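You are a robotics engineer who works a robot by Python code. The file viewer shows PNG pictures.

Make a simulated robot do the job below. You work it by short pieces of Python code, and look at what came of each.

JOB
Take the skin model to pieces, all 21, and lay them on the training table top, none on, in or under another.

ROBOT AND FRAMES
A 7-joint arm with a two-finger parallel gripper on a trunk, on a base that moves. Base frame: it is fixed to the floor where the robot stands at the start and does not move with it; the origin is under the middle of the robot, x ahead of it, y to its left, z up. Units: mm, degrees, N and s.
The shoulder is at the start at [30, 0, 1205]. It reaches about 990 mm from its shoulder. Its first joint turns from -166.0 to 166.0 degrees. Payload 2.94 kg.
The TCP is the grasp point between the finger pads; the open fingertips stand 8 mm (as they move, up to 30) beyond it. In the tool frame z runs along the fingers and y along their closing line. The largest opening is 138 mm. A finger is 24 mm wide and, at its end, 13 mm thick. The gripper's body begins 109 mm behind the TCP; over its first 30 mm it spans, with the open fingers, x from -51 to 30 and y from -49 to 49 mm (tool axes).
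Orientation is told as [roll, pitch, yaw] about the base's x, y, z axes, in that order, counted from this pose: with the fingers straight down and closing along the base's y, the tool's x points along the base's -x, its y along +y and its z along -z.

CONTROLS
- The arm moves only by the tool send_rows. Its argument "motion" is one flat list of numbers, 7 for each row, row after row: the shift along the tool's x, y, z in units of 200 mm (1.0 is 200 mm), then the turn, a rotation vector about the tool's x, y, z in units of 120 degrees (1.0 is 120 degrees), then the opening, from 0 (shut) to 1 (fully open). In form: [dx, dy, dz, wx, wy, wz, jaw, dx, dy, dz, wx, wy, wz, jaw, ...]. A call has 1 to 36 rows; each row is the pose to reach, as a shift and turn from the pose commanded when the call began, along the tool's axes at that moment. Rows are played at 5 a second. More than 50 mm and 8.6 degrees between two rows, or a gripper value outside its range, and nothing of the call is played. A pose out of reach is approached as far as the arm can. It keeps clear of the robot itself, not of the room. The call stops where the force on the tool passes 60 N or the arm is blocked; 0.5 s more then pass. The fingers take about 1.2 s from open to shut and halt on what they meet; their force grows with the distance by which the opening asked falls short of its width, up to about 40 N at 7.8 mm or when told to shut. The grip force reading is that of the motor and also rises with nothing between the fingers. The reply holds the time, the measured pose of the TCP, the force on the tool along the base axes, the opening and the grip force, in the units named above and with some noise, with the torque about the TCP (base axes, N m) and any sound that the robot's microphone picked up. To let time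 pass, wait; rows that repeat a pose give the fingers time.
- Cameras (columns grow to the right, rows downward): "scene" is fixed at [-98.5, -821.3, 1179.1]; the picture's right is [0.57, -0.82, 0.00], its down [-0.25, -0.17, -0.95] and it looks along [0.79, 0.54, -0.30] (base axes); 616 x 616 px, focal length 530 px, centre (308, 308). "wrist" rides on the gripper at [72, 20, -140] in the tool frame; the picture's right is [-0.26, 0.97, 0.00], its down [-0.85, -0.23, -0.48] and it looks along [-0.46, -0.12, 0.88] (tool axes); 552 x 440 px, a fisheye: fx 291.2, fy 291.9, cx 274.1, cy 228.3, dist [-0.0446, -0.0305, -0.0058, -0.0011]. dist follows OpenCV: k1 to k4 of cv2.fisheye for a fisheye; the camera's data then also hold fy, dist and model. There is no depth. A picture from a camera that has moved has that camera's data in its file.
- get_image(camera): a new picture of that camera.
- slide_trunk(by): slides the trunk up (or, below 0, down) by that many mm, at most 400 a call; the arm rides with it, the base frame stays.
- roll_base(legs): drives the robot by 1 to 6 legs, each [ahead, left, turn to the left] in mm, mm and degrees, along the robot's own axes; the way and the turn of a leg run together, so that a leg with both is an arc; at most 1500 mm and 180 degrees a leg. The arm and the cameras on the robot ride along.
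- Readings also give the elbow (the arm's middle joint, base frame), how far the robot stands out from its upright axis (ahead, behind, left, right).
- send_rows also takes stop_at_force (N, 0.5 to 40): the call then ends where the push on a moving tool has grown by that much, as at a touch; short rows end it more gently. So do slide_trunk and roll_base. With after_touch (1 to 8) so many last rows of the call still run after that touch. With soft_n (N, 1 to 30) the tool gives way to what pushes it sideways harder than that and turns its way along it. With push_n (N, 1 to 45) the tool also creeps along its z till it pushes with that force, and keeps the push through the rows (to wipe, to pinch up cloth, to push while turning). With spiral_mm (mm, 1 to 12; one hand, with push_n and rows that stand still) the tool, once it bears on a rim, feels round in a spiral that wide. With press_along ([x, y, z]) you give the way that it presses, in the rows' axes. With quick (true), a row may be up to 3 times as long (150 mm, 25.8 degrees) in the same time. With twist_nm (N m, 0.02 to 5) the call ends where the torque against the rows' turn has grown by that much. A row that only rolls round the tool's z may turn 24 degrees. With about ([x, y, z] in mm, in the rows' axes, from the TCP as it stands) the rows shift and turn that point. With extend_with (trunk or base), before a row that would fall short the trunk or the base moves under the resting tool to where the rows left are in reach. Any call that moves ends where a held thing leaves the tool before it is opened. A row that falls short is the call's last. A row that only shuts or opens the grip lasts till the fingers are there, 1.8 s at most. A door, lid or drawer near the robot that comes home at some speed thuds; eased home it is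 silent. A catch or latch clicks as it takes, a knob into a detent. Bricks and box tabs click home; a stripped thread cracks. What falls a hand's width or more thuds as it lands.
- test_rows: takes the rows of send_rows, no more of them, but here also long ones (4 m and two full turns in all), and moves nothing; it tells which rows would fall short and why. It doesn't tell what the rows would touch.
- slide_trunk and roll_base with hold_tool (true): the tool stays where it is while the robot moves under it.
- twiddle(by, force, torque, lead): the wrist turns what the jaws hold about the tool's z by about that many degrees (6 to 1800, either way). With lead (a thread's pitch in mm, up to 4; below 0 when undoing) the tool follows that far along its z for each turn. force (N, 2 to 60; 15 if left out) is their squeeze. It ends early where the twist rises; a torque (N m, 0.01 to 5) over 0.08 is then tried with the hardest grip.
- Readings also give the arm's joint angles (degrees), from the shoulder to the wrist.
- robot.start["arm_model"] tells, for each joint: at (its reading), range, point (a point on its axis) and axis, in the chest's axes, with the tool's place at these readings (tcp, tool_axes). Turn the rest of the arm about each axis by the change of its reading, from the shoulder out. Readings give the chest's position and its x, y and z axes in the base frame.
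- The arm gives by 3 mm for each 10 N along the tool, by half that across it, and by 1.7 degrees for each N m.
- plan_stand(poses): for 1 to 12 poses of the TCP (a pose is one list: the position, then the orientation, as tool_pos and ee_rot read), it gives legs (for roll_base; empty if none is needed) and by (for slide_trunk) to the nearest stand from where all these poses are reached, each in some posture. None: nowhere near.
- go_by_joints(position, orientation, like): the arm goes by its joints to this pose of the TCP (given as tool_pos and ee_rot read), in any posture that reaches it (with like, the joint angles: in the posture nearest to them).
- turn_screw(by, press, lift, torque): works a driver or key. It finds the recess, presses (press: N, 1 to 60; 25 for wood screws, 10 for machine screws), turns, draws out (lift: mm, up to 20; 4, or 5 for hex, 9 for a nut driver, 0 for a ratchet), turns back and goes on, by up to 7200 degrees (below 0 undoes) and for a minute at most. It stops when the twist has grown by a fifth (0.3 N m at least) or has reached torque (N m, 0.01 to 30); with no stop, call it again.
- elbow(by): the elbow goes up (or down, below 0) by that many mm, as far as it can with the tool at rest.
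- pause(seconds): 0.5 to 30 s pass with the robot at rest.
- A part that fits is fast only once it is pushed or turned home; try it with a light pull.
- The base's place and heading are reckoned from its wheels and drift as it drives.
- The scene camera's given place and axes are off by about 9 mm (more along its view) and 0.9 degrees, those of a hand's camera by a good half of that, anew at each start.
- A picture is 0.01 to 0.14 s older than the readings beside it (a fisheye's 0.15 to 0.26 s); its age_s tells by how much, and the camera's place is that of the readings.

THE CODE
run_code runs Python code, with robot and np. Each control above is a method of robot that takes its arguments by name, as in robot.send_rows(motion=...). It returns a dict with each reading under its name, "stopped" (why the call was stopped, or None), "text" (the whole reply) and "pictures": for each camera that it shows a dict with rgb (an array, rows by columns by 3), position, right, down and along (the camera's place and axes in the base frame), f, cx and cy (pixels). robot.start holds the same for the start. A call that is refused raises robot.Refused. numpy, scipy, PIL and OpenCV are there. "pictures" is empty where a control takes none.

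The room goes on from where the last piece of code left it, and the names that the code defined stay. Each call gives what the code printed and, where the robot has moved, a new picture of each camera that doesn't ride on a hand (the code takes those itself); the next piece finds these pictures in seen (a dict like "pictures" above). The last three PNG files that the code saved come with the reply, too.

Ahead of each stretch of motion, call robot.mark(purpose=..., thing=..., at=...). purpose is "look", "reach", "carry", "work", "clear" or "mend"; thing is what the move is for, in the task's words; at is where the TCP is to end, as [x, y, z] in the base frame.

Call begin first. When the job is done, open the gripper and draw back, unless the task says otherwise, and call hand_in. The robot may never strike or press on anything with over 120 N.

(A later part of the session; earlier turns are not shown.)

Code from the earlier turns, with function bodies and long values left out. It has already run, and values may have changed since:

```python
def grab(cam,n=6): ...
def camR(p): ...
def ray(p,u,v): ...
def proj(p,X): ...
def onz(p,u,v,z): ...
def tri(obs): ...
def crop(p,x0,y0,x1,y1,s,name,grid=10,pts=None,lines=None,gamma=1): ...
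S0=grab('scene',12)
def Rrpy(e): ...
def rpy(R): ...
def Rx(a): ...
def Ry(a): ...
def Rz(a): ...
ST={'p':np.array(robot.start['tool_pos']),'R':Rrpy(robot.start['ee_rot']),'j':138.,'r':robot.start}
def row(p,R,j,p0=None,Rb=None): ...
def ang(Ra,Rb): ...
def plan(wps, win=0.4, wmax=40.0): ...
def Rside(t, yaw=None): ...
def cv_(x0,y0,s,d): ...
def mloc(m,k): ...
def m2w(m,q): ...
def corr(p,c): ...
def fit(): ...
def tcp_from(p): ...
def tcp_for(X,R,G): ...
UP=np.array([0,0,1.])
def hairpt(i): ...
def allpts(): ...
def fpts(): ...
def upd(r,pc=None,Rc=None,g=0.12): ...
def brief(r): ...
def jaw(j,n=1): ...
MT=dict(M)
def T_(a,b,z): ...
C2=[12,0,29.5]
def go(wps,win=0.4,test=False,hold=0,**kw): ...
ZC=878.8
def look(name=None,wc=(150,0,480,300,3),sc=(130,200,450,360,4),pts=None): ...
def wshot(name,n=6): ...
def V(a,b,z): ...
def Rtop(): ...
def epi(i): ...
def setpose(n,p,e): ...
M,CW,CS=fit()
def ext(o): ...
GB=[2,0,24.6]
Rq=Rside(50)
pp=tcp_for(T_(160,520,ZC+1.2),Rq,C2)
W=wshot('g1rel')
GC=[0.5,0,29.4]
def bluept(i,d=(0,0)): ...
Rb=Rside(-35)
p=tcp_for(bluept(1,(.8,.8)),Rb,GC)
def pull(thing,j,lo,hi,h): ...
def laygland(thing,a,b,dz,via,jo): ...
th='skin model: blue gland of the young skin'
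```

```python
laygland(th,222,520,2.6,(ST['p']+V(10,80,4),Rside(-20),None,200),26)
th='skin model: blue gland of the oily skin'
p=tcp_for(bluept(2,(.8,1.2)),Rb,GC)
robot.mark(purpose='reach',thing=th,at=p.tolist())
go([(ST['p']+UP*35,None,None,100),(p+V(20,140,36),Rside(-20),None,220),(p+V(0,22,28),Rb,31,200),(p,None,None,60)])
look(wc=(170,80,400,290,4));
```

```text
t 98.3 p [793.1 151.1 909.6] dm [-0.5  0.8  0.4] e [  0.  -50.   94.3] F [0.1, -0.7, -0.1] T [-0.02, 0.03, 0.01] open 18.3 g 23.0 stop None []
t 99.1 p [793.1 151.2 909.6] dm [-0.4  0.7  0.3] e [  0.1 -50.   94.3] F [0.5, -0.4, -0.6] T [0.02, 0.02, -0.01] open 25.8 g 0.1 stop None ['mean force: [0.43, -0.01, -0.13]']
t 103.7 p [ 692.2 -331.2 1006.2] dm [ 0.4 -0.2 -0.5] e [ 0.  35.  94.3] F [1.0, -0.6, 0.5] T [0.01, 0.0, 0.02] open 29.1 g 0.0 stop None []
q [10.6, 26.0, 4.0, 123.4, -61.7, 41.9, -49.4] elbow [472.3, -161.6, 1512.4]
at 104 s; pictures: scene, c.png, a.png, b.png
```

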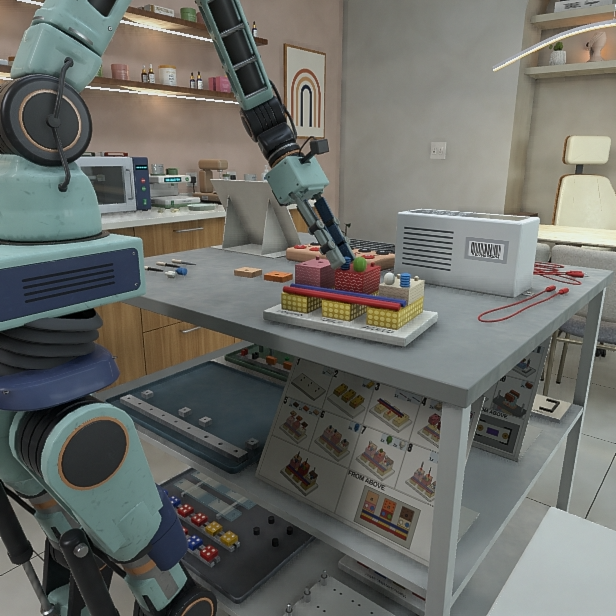

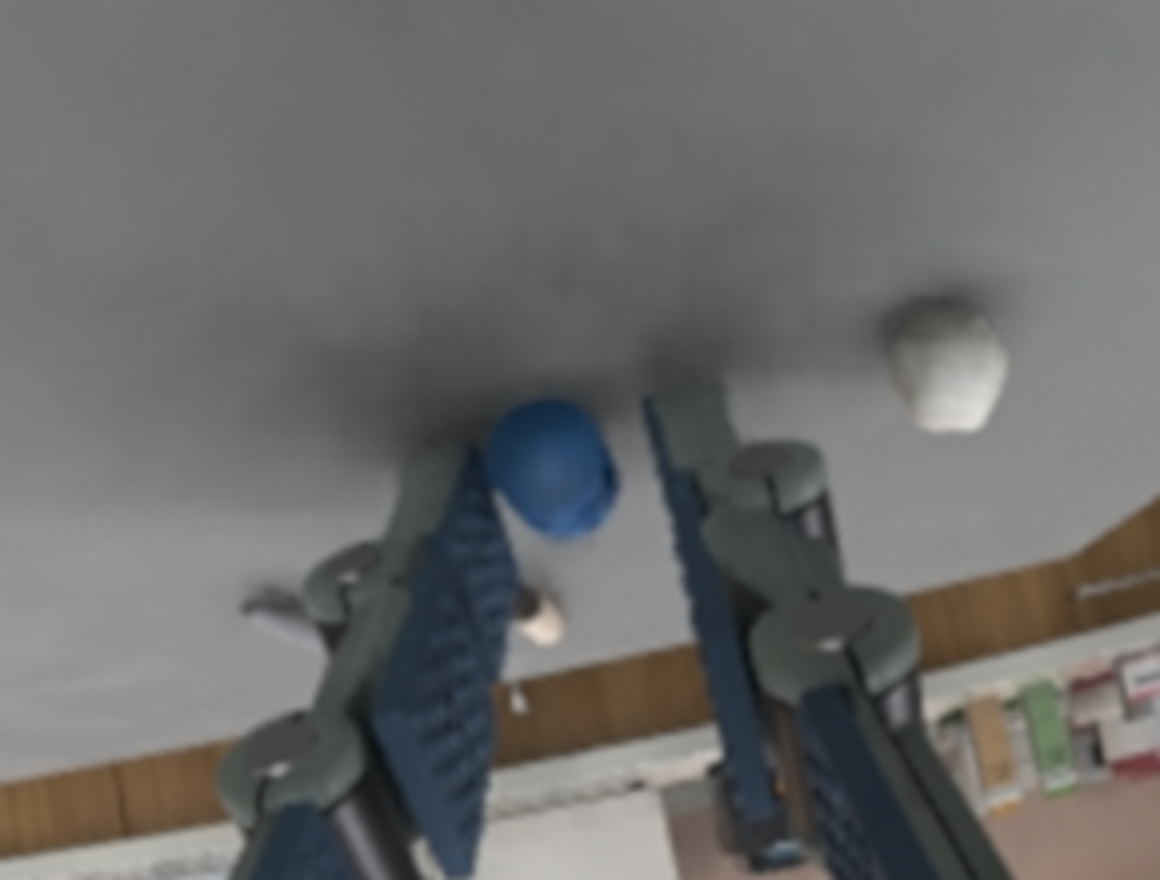

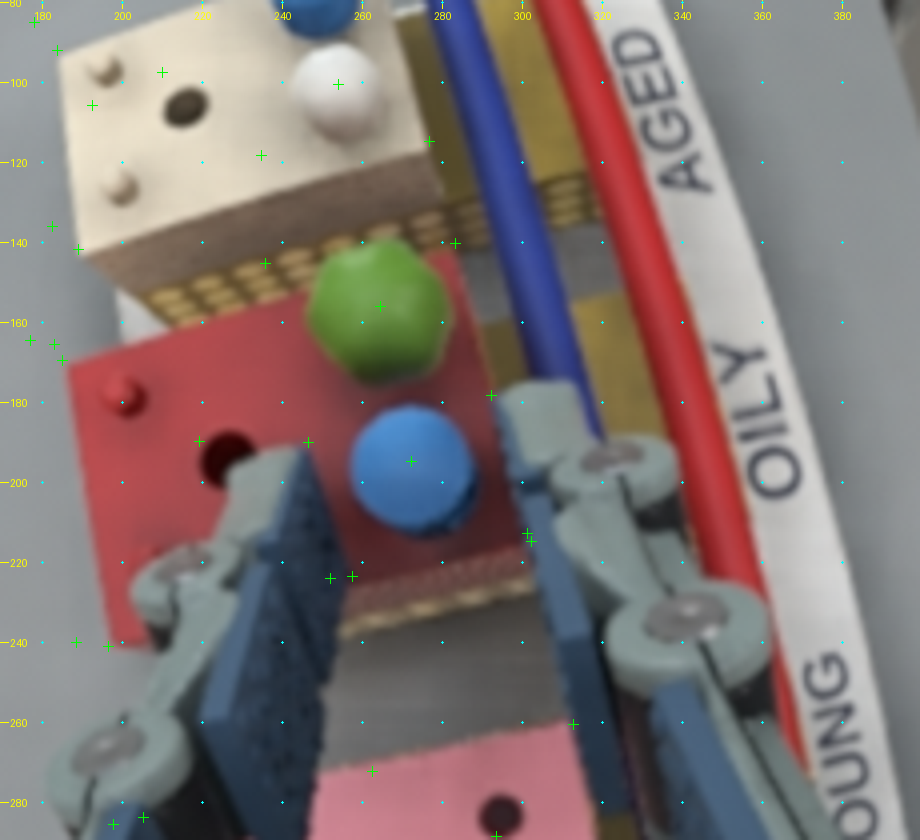

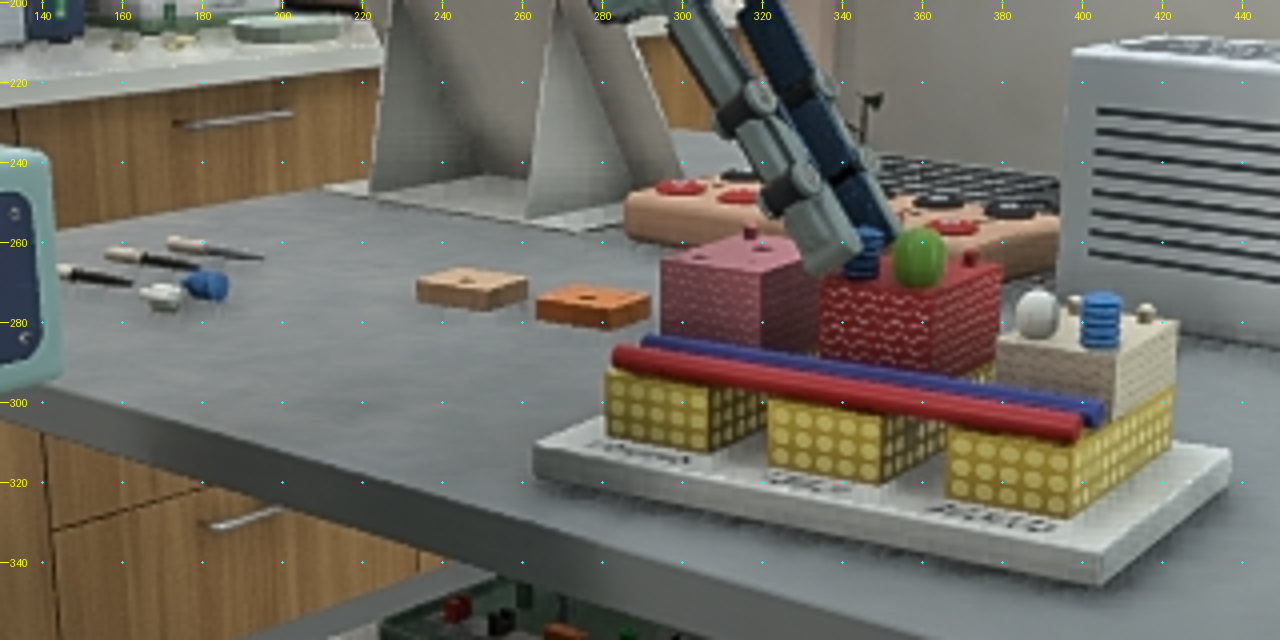

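```python
def toT(X): return Rz(-MT['yaw'])@(np.array(X)-[MT['X'],MT['Y'],0])
SC=corr(S0,CS)
print(toT(onz(SC,182,271,889)),toT(onz(SC,171,273.7,889)),proj(SC,[T_(222,525,889),T_(160,523,889)]))
pull(th,12.5,15,21,32)
look(wc=(170,80,400,290,4),sc=(130,230,250,300,9));
```

```text
[201.5 519.9 889. ] [164.9 520.4 889. ] [[186.3 269.3]
 [168.7 274. ]]
t 104.8 p [ 692.3 -331.2 1006.1] dm [ 0.5 -0.2 -0.4] e [ 0.  35.  94.3] F [-0.6, -0.9, 0.1] T [0.0, 0.0, 0.0] open 18.3 g 23.1 stop None ['mean force: [0.1, -0.06, -0.16]']
t 106.4 p [ 692.2 -331.1 1038.2] dm [-0.4  0.9  0.3] e [ 0.  35.  94.3] F [-0.7, 0.0, -0.4] T [0.01, 0.0, -0.02] open 18.3 g 23.4 stop None []
q [11.7, 21.7, 5.4, 122.9, -57.3, 44.6, -55.3] elbow [452.1, -157.4, 1525.8]
at 106 s; pictures: scene, a.png, b.png
```

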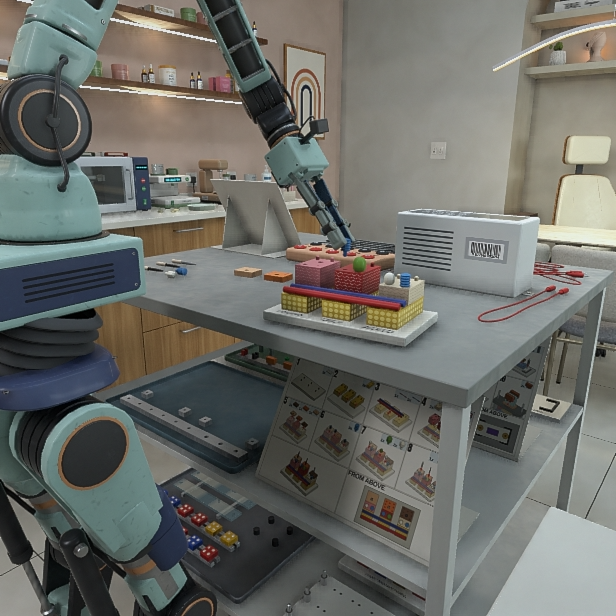

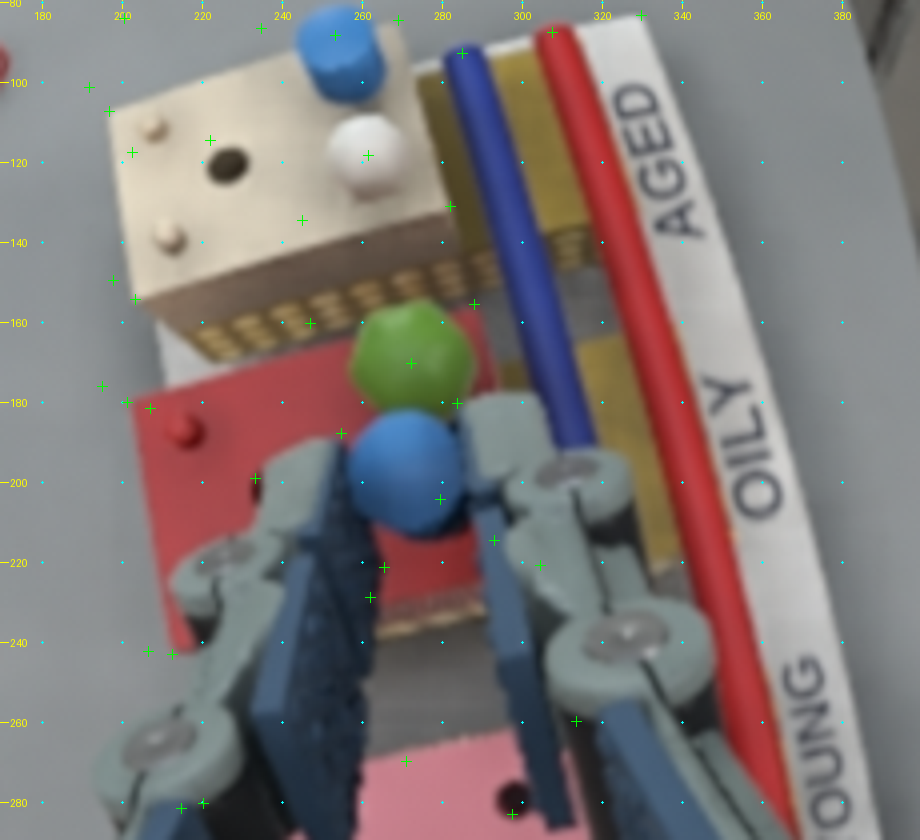

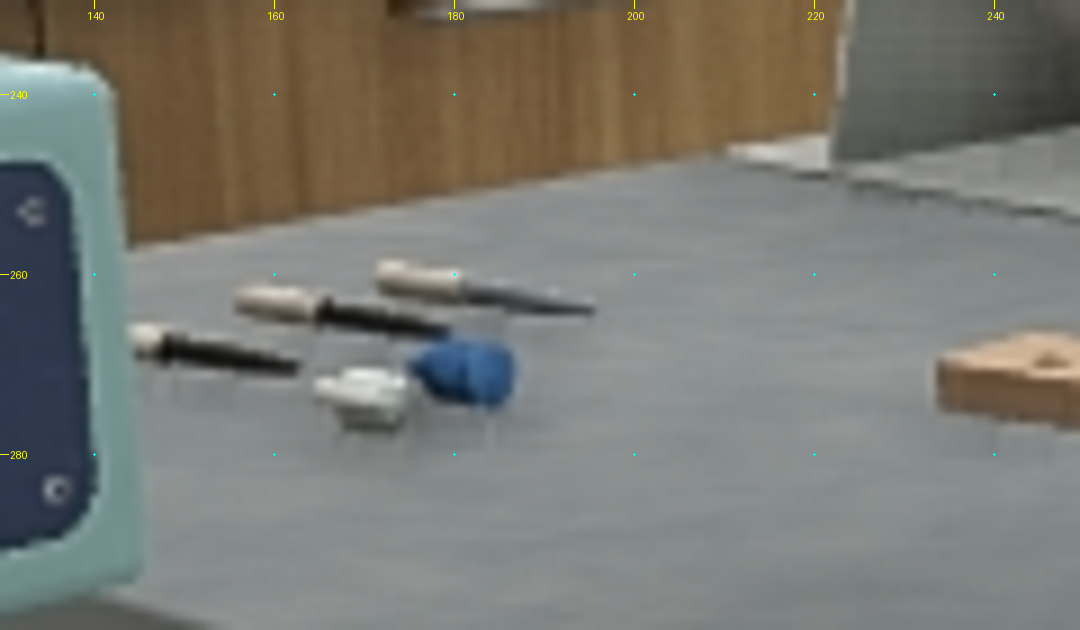

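```python
laygland(th,285,520,2.2,(ST['p']+V(20,135,4),Rside(-15),None,220),27)
th='skin model: green gland of the oily skin'
Rg=Rside(-22); p=tcp_for(m2w(M,mloc(M,'g2'))+V(.4,.6,0),Rg,[0,0,23]); print(p+Rg@[-12,0,29.4])
robot.mark(purpose='reach',thing=th,at=p.tolist())
go([(ST['p']+UP*40,None,36,70),(p+V(25,160,40),Rside(-8),None,220),(p+V(0,18,32),Rg,None,200),(p,None,None,60)])
look(wc=(170,80,400,290,4));
```

```text
t 110.3 p [855.8 156.1 909.2] dm [-1.1  0.9  0.2] e [  0.  -50.   94.3] F [-0.8, 0.2, 1.5] T [0.03, -0.04, -0.03] open 18.3 g 23.3 stop None []
t 111.0 p [855.7 156.1 909.2] dm [-1.   0.7  0. ] e [  0.1 -50.   94.3] F [0.3, -0.2, 0.4] T [0.05, 0.0, 0.03] open 26.9 g 0.0 stop None ['mean force: [-0.09, 0.36, 0.38]']
[ 694.5 -367.9  976.2]
t 116.9 p [ 694.4 -368.  1007.9] dm [-0.9  0.  -0.3] e [ 0.  22.  94.3] F [-0.5, 0.2, -0.5] T [0.01, 0.02, -0.03] open 35.9 g 0.0 stop None []
q [28.7, 25.2, 11.1, 118.0, -44.7, 36.9, -76.6] elbow [451.6, -210.2, 1517.0]
at 117 s; pictures: scene, c.png, a.png, b.png
```

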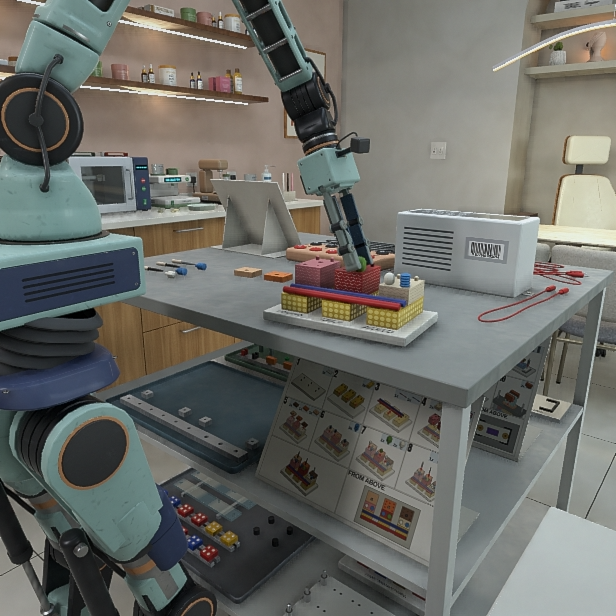

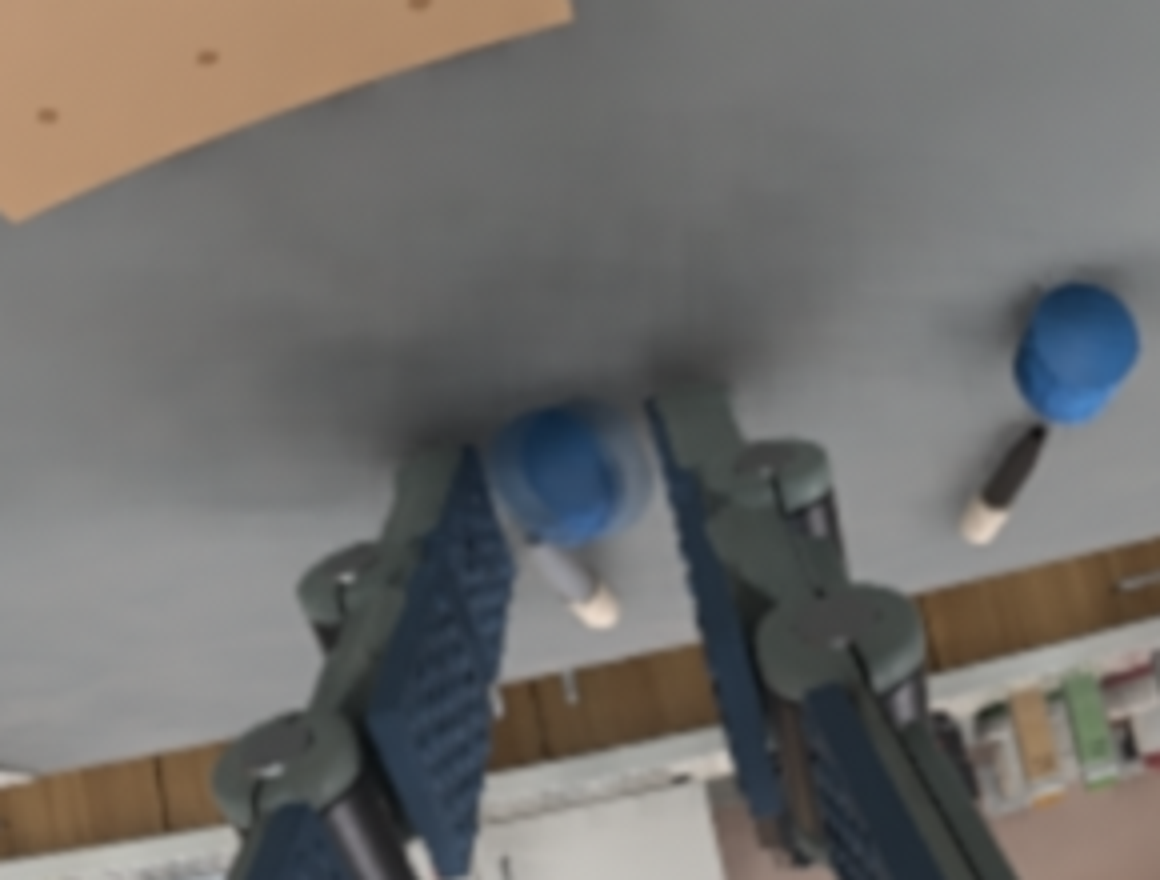

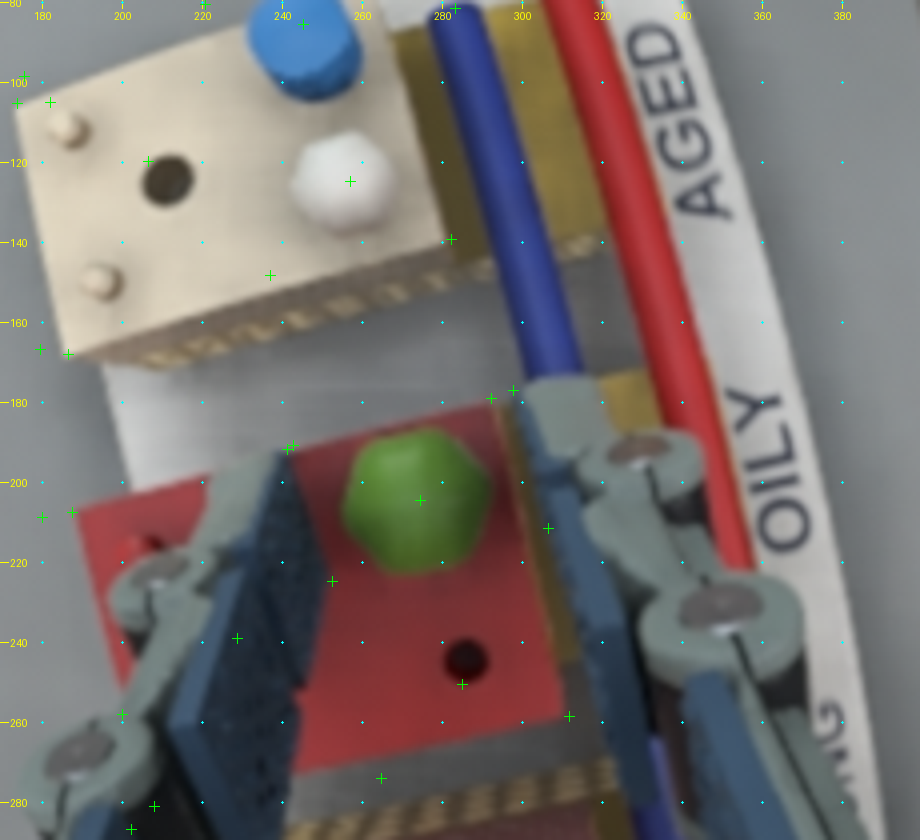

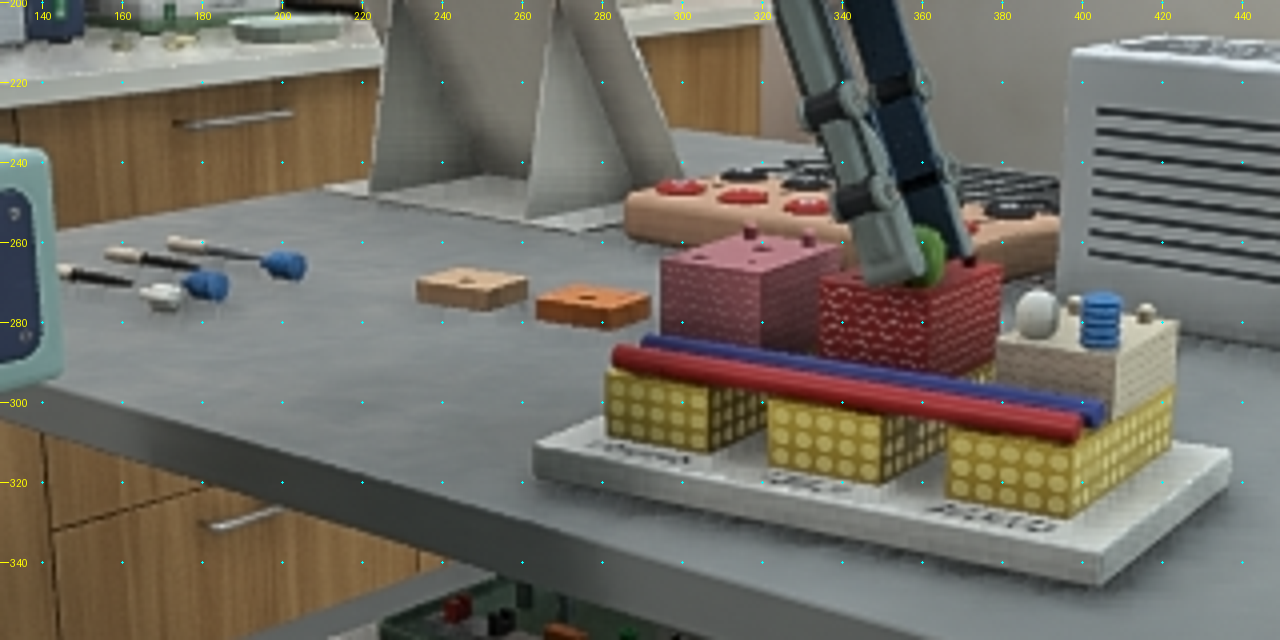

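```python
pull(th,16,17,26,32)
look(wc=(170,80,400,290,4));
```

```text
t 118.1 p [ 694.4 -368.  1007.8] dm [-0.3 -0.1 -0.8] e [ 0.  22.  94.3] F [-1.1, -0.1, -0.5] T [-0.02, -0.01, 0.03] open 23.2 g 24.1 stop None ['mean force: [-0.04, 0.04, -0.11]']
t 119.6 p [ 694.3 -368.  1039.8] dm [-0.7  0.1  0. ] e [ 0.  22.  94.3] F [0.7, 0.2, -0.5] T [0.0, -0.01, 0.04] open 23.2 g 23.6 stop None []
q [30.4, 21.7, 13.0, 116.8, -40.6, 40.6, -81.5] elbow [434.6, -202.8, 1528.6]
at 120 s; pictures: scene, a.png, b.png
```

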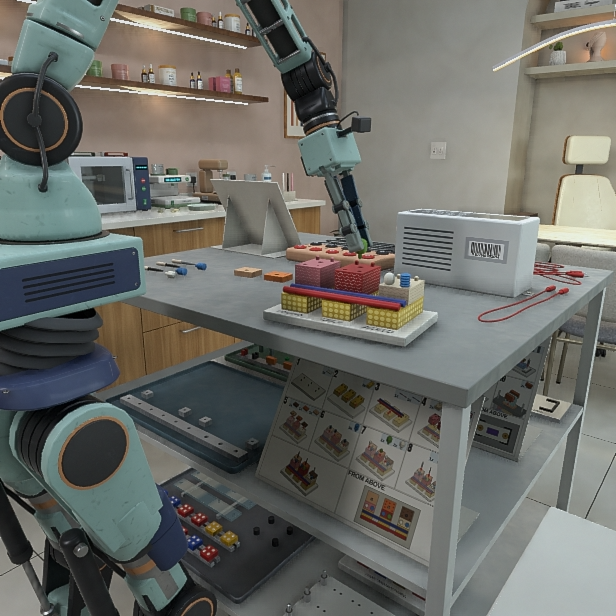

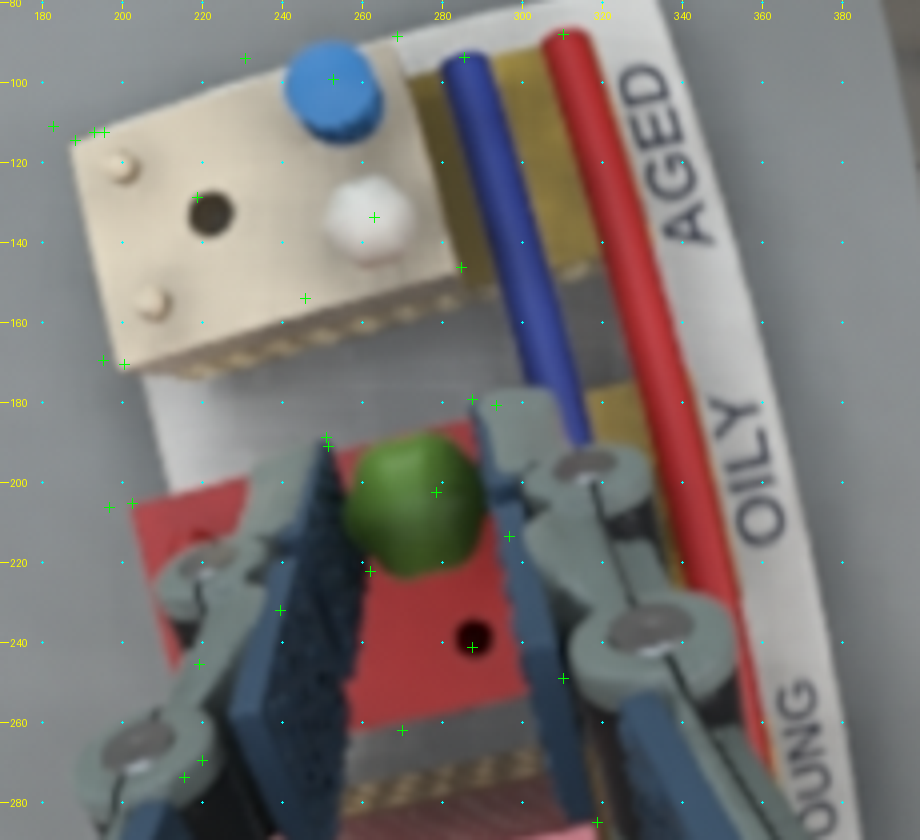

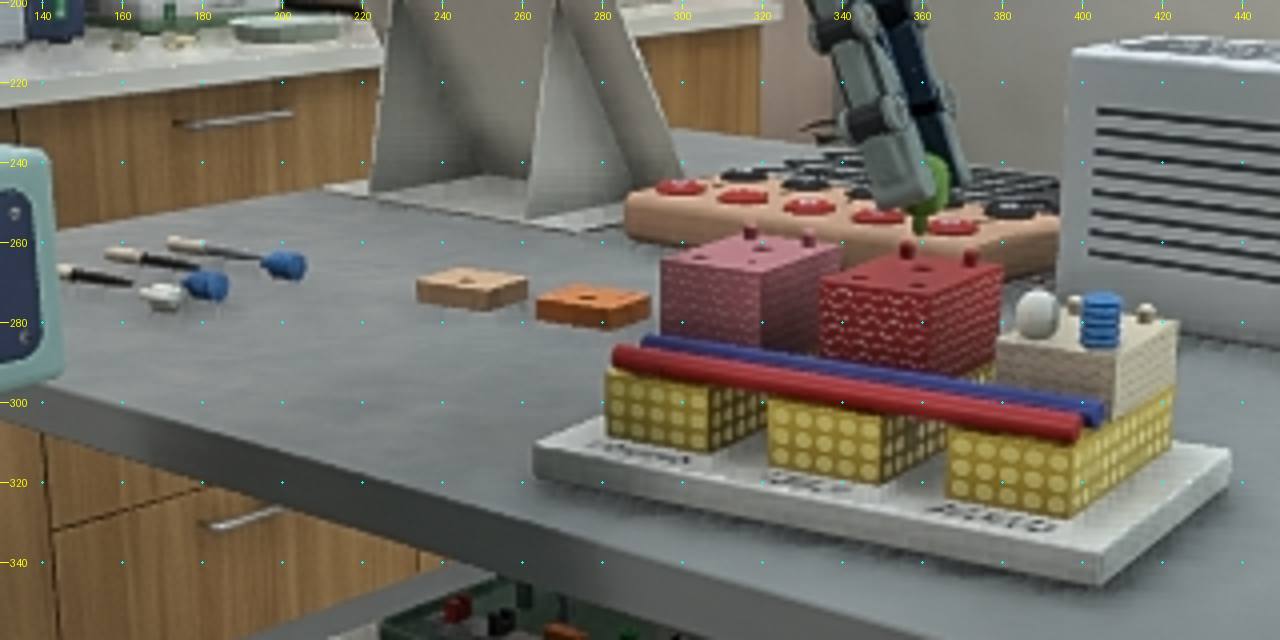

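```python
laygland(th,160,462,1.6,(ST['p']+V(5,160,4),Rside(0),None,220),31)
th='skin model: white gland of the aged skin'
R=Rside(-17); p=tcp_for(m2w(M,mloc(M,'g3'))+V(.9,.3,.5),R,GB); print(p+R@[-12,0,29.4])
robot.mark(purpose='reach',thing=th,at=p.tolist())
go([(ST['p']+UP*40,None,31,80),(p+V(15,220,52),Rside(3),None,220),(p+V(0,12,44),R,None,200),(p,None,None,65)])
look(wc=(170,80,400,290,4));
```

```text
t 123.1 p [735.7  88.5 908.7] dm [-1.4  1.1  0.8] e [  0.  -50.   94.3] F [0.6, 0.0, -0.5] T [0.0, 0.03, -0.01] open 23.2 g 23.4 stop None []
t 123.9 p [735.6  88.5 908.8] dm [-1.1  0.6  0.9] e [  0.  -50.   94.3] F [-0.4, 0.6, -0.1] T [0.0, 0.0, -0.04] open 30.8 g 0.0 stop None ['mean force: [-0.16, -0.18, -0.19]']
[ 699.  -420.6  959.5]
t 128.5 p [ 699.1 -423.6  990.9] dm [-1.  -0.9 -1.2] e [-0.  17.  94.3] F [-0.6, 0.4, -0.6] T [-0.01, 0.01, -0.03] open 30.8 g 0.0 stop None []
q [36.8, 30.5, 10.3, 110.5, -35.3, 35.1, -93.8] elbow [460.4, -251.9, 1497.6]
at 129 s; pictures: scene, c.png, a.png, b.png
```

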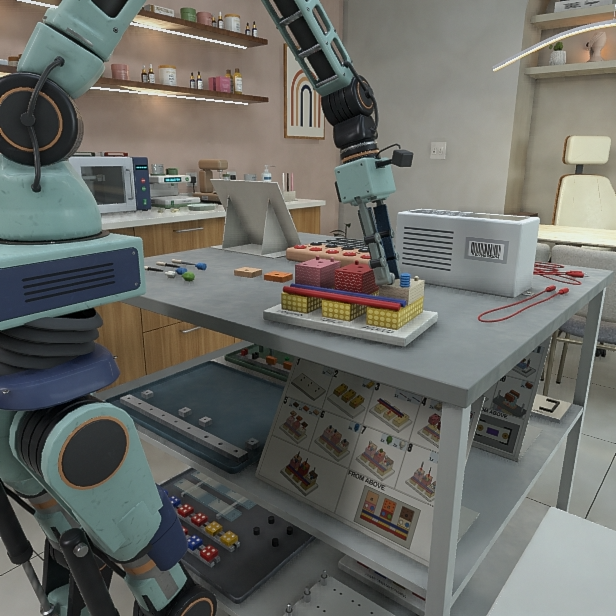

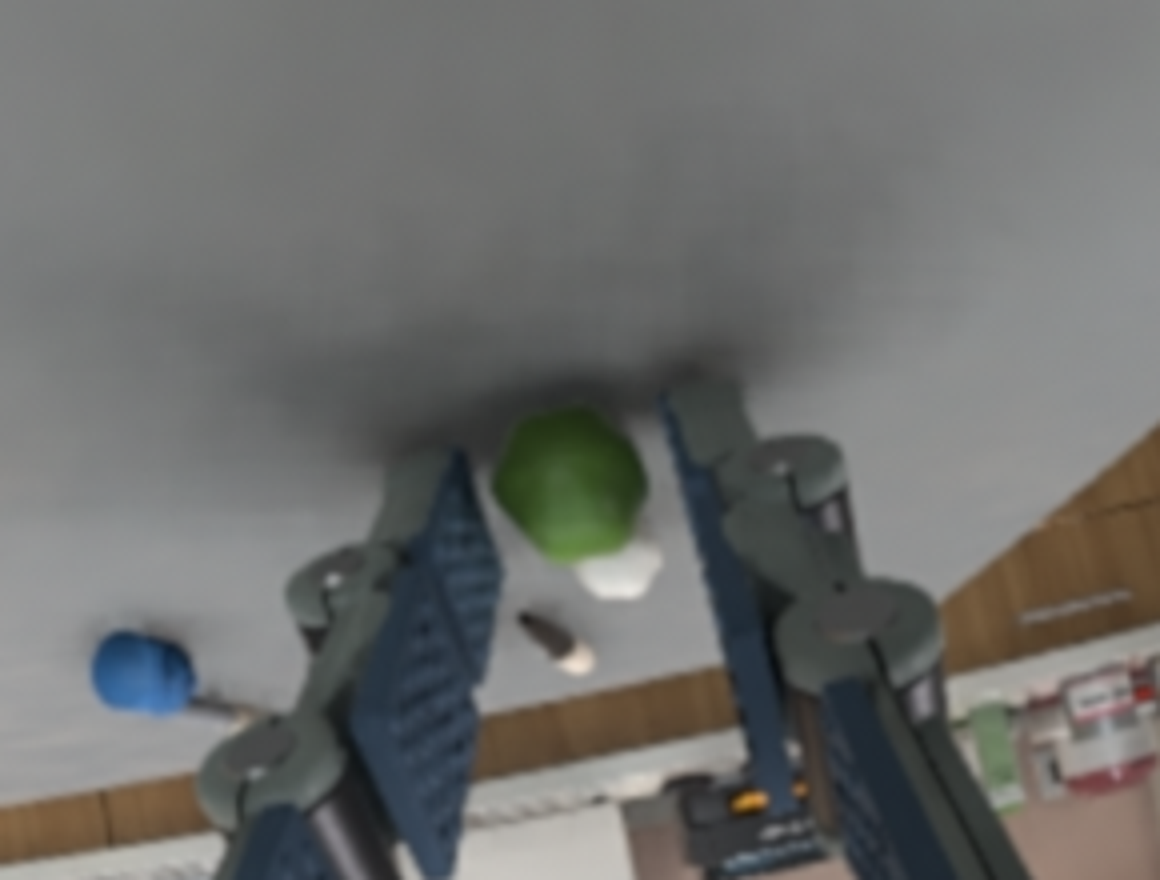

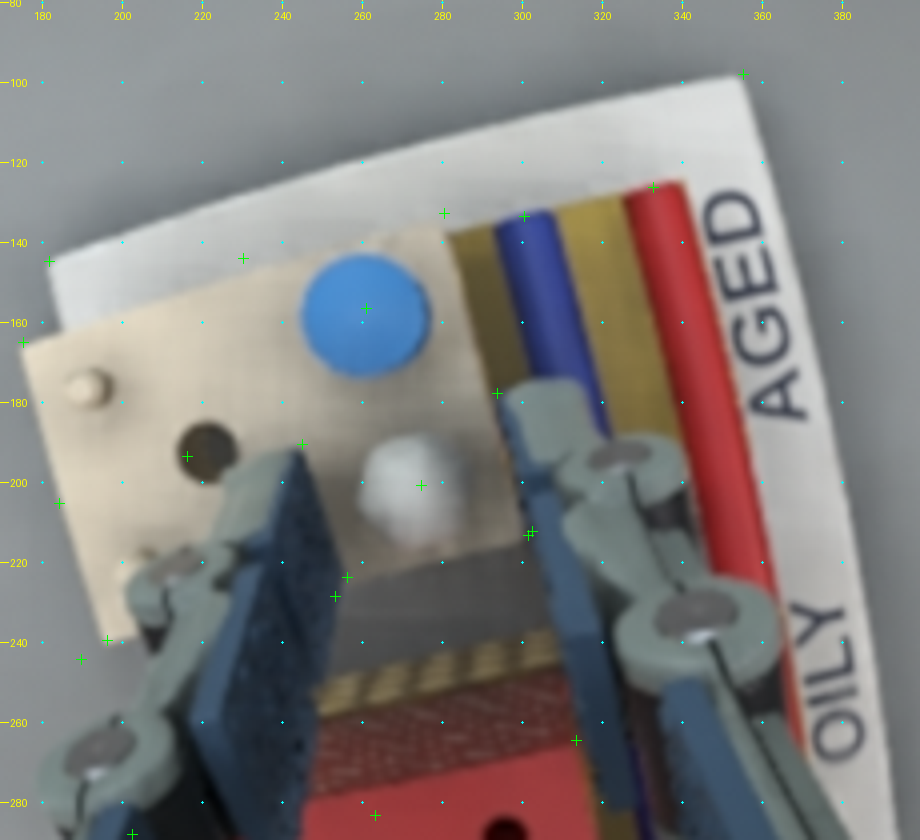

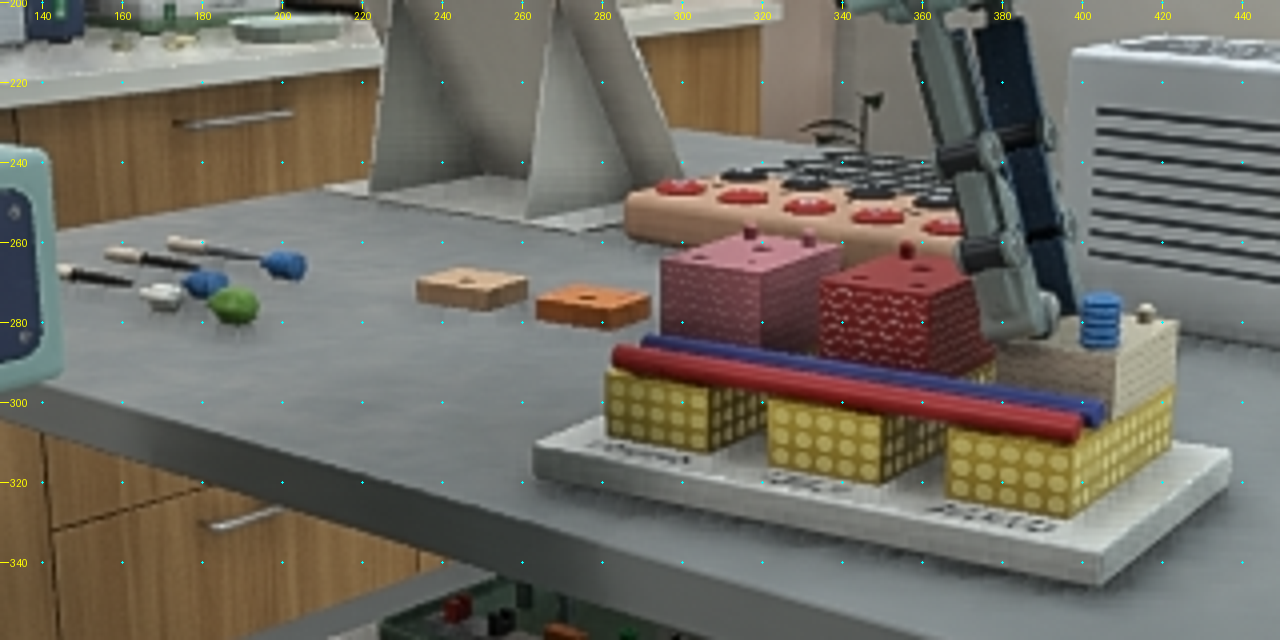

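```python
pull(th,11.5,14,21,46)
look(wc=(170,80,400,290,4));
```

```text
t 129.7 p [ 698.9 -423.7  990.8] dm [-1.1 -0.8 -1.3] e [-0.  17.  94.3] F [0.1, -0.2, 0.2] T [-0.03, 0.0, 0.03] open 18.1 g 23.8 stop None ['mean force: [0.3, -0.03, -0.28]']
t 131.4 p [ 699.  -423.8 1036.8] dm [ 0.9 -1.3  0.1] e [-0.  17.  94.3] F [-0.1, 1.2, 0.1] T [0.04, 0.03, 0.0] open 18.1 g 23.4 stop None []
q [38.9, 25.8, 12.9, 108.9, -31.2, 41.0, -98.7] elbow [440.7, -240.8, 1515.0]
at 131 s; pictures: scene, a.png, b.png
```

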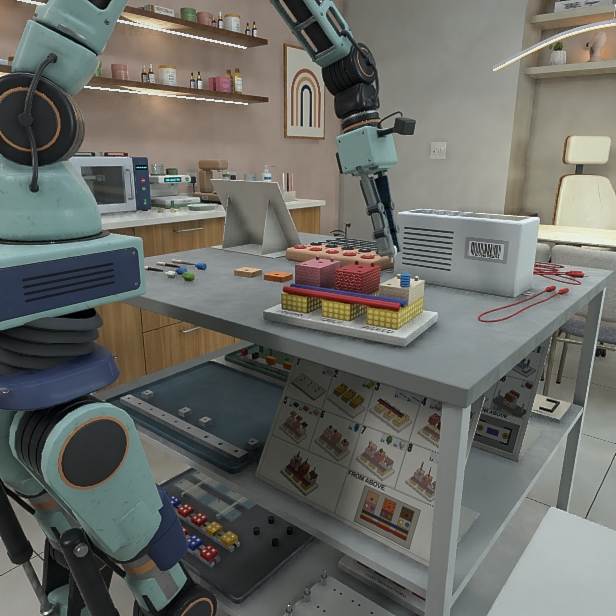

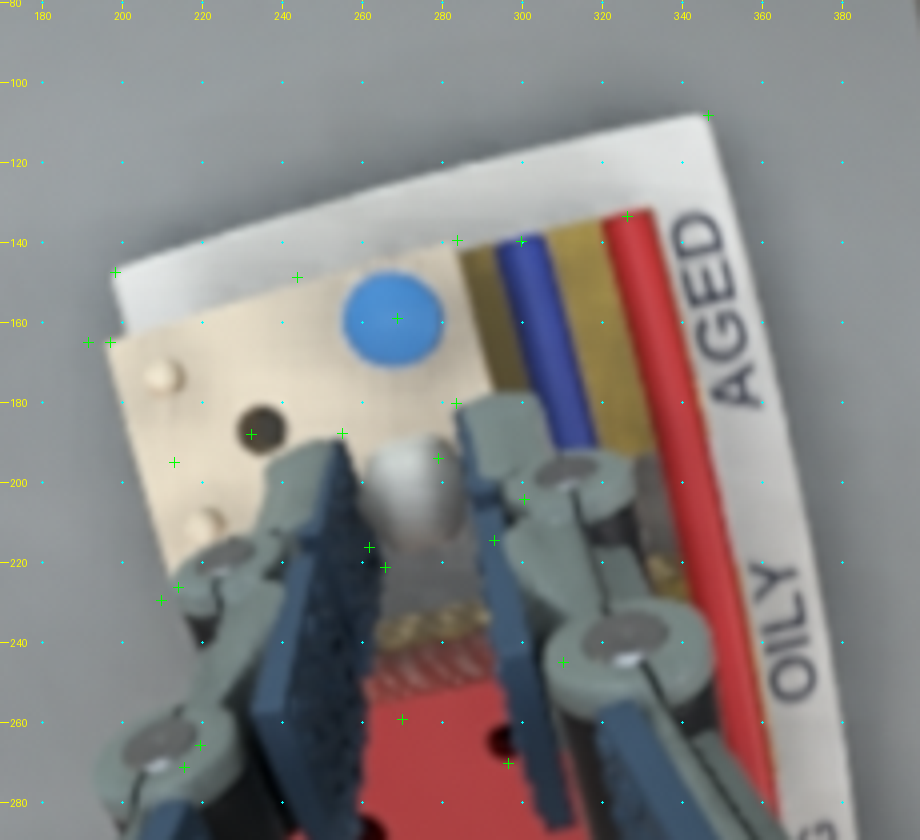

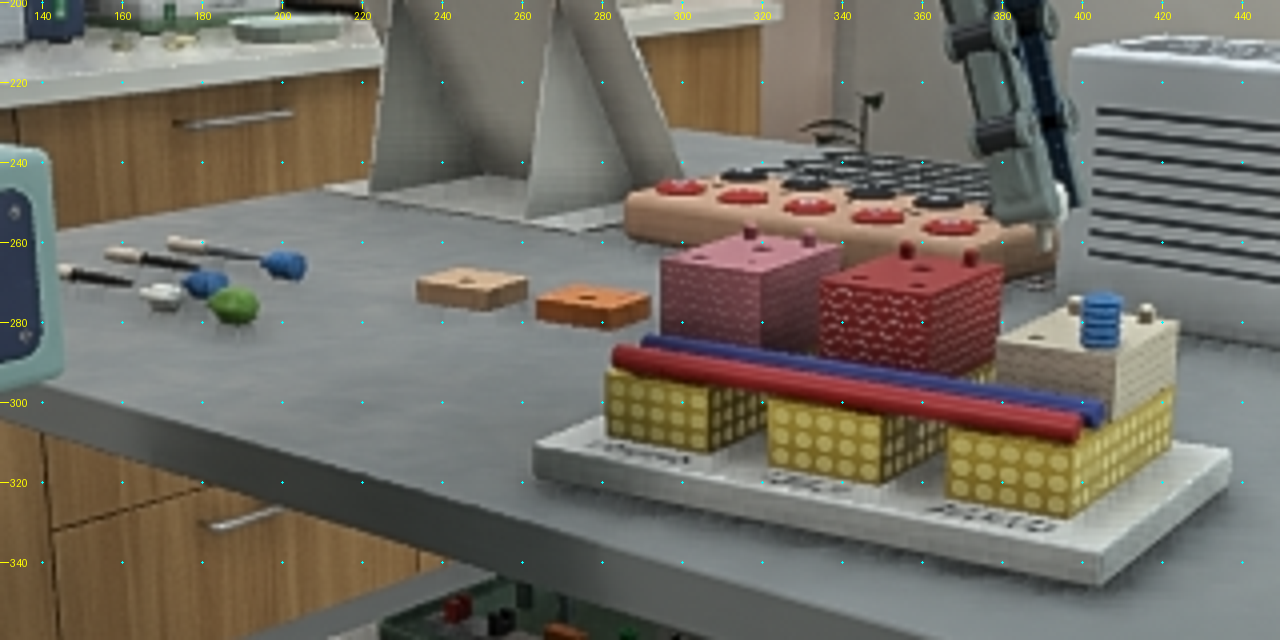

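```python
laygland(th,298,466,1.5,(ST['p']+V(15,220,4),Rside(3),None,220),26)
th='skin model: blue gland of the aged skin'
p=tcp_for(bluept(3,(.7,.5))+UP*.4,Rb,GC)
robot.mark(purpose='reach',thing=th,at=p.tolist())
go([(ST['p']+UP*40,None,31,80),(p+V(20,245,52),Rside(-8),None,220),(p+V(0,18,40),Rb,None,200),(p,None,None,65)])
look(wc=(170,80,400,290,4));
```

```text
t 135.5 p [873.3 103.2 908.7] dm [0.7 0.8 1.7] e [ -0.  -50.   94.3] F [0.6, 0.4, -0.7] T [-0.04, 0.02, -0.02] open 18.1 g 23.2 stop None []
t 136.3 p [873.4 103.3 908.9] dm [0.5 0.6 1.5] e [ -0.  -50.   94.3] F [0.8, -0.1, 0.1] T [-0.01, -0.03, 0.02] open 25.8 g 0.1 stop None ['mean force: [-0.3, 0.02, 0.17]']
t 141.0 p [ 700.4 -442.9  990.4] dm [-0.3 -1.3 -1.2] e [ 0.  35.  94.3] F [-0.3, 0.4, 0.0] T [0.0, 0.01, -0.02] open 30.1 g 0.1 stop None []
q [18.4, 31.9, -4.4, 116.6, -64.6, 32.0, -59.3] elbow [493.2, -199.0, 1494.6]
at 141 s; pictures: scene, c.png, a.png, b.png
```

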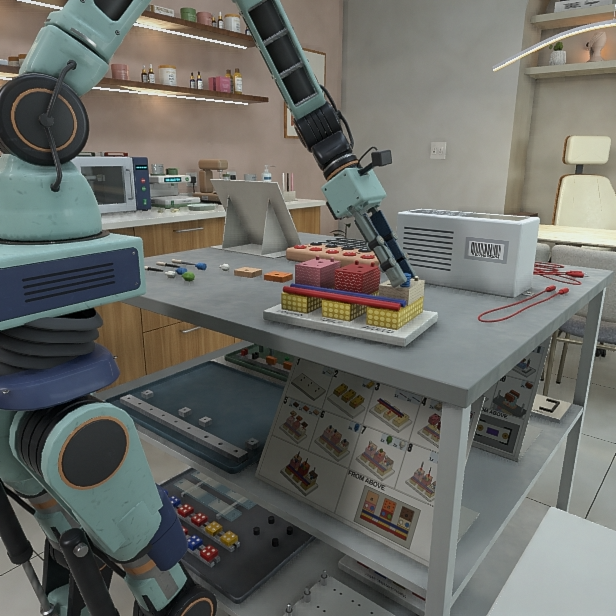

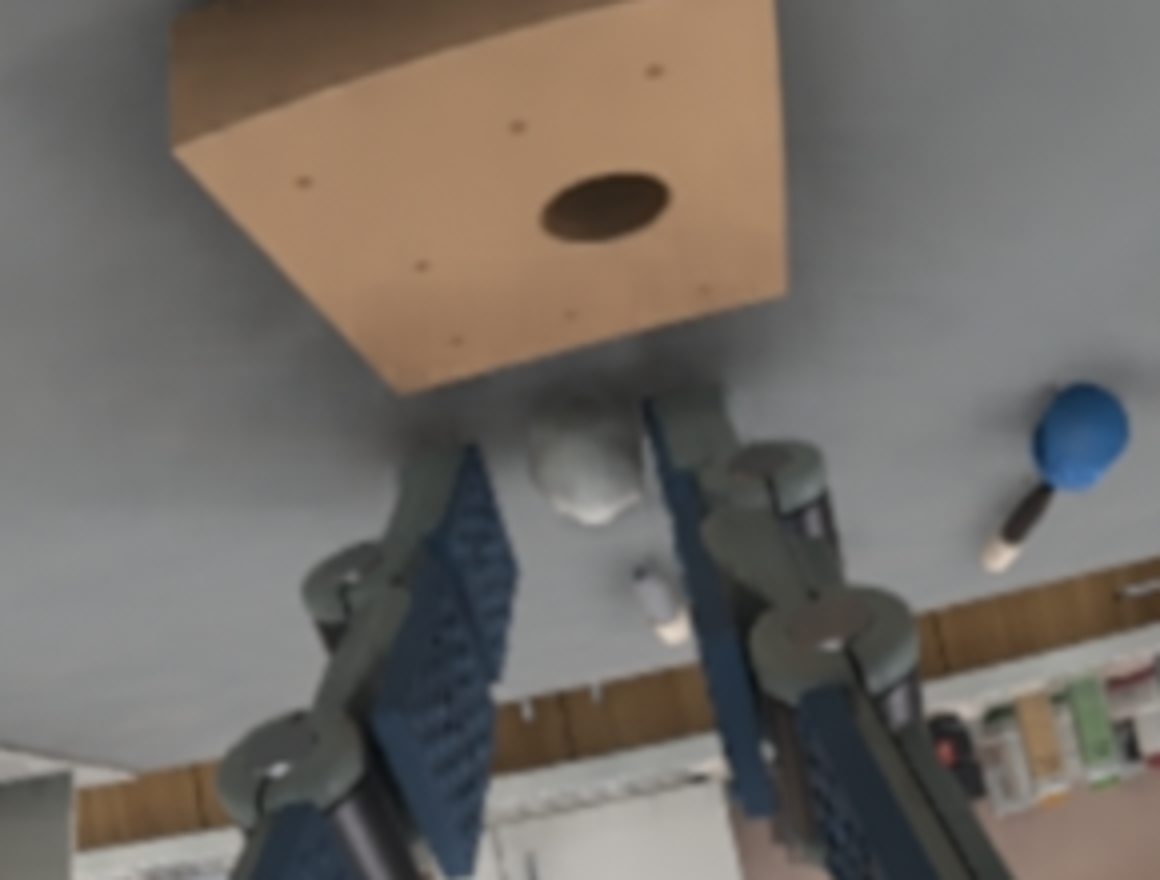

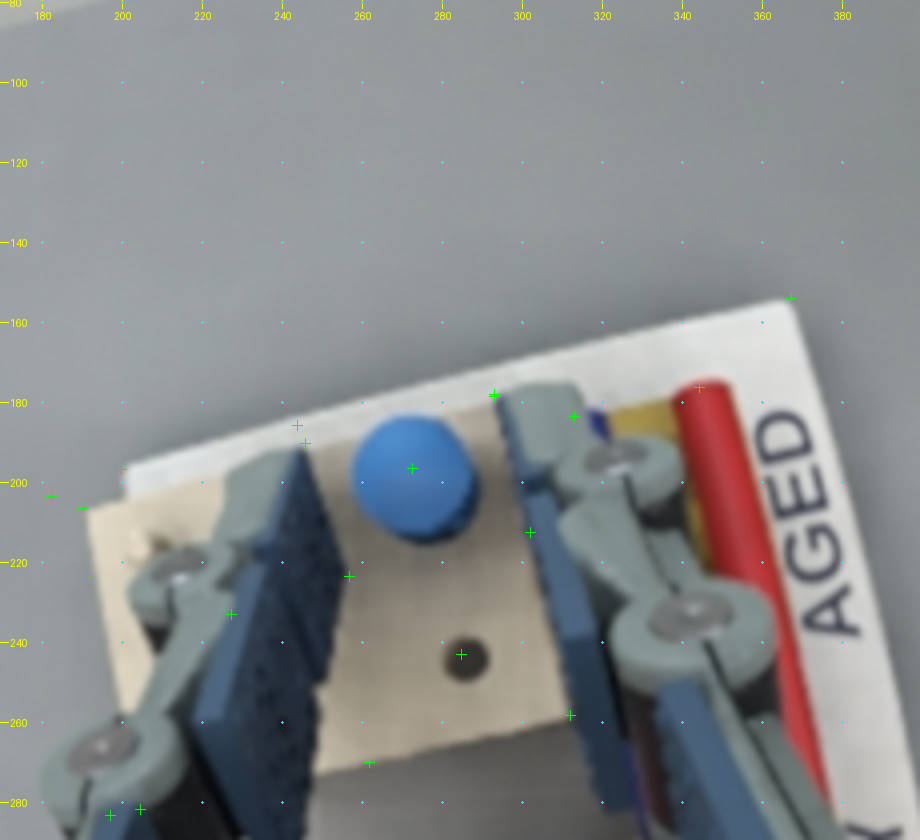

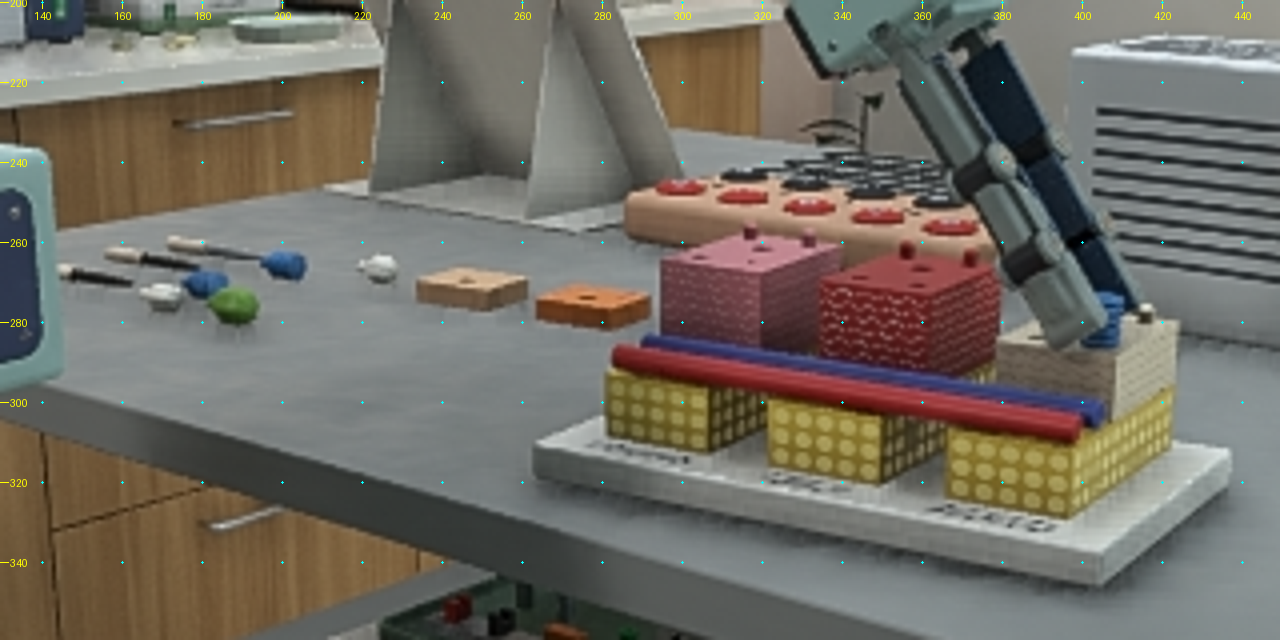

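```python
r=pull(th,12.5,15,21,46)
S=grab('scene'); crop(S,340,200,450,340,6,'c.png',grid=0)
```

```text
t 141.9 p [ 700.4 -443.   990.3] dm [-0.3 -1.  -1. ] e [-0.  35.  94.3] F [-1.2, 0.9, -1.0] T [0.0, -0.01, 0.01] open 18.0 g 23.2 stop None ['mean force: [0.17, 0.31, 0.24]']
t 143.6 p [ 700.4 -443.2 1036.1] dm [ 0.4 -1.3 -0.8] e [-0.  34.9 94.3] F [-0.2, -0.2, 1.0] T [0.0, 0.02, -0.05] open 18.0 g 23.4 stop None []
at 144 s; pictures: scene, c.png
```

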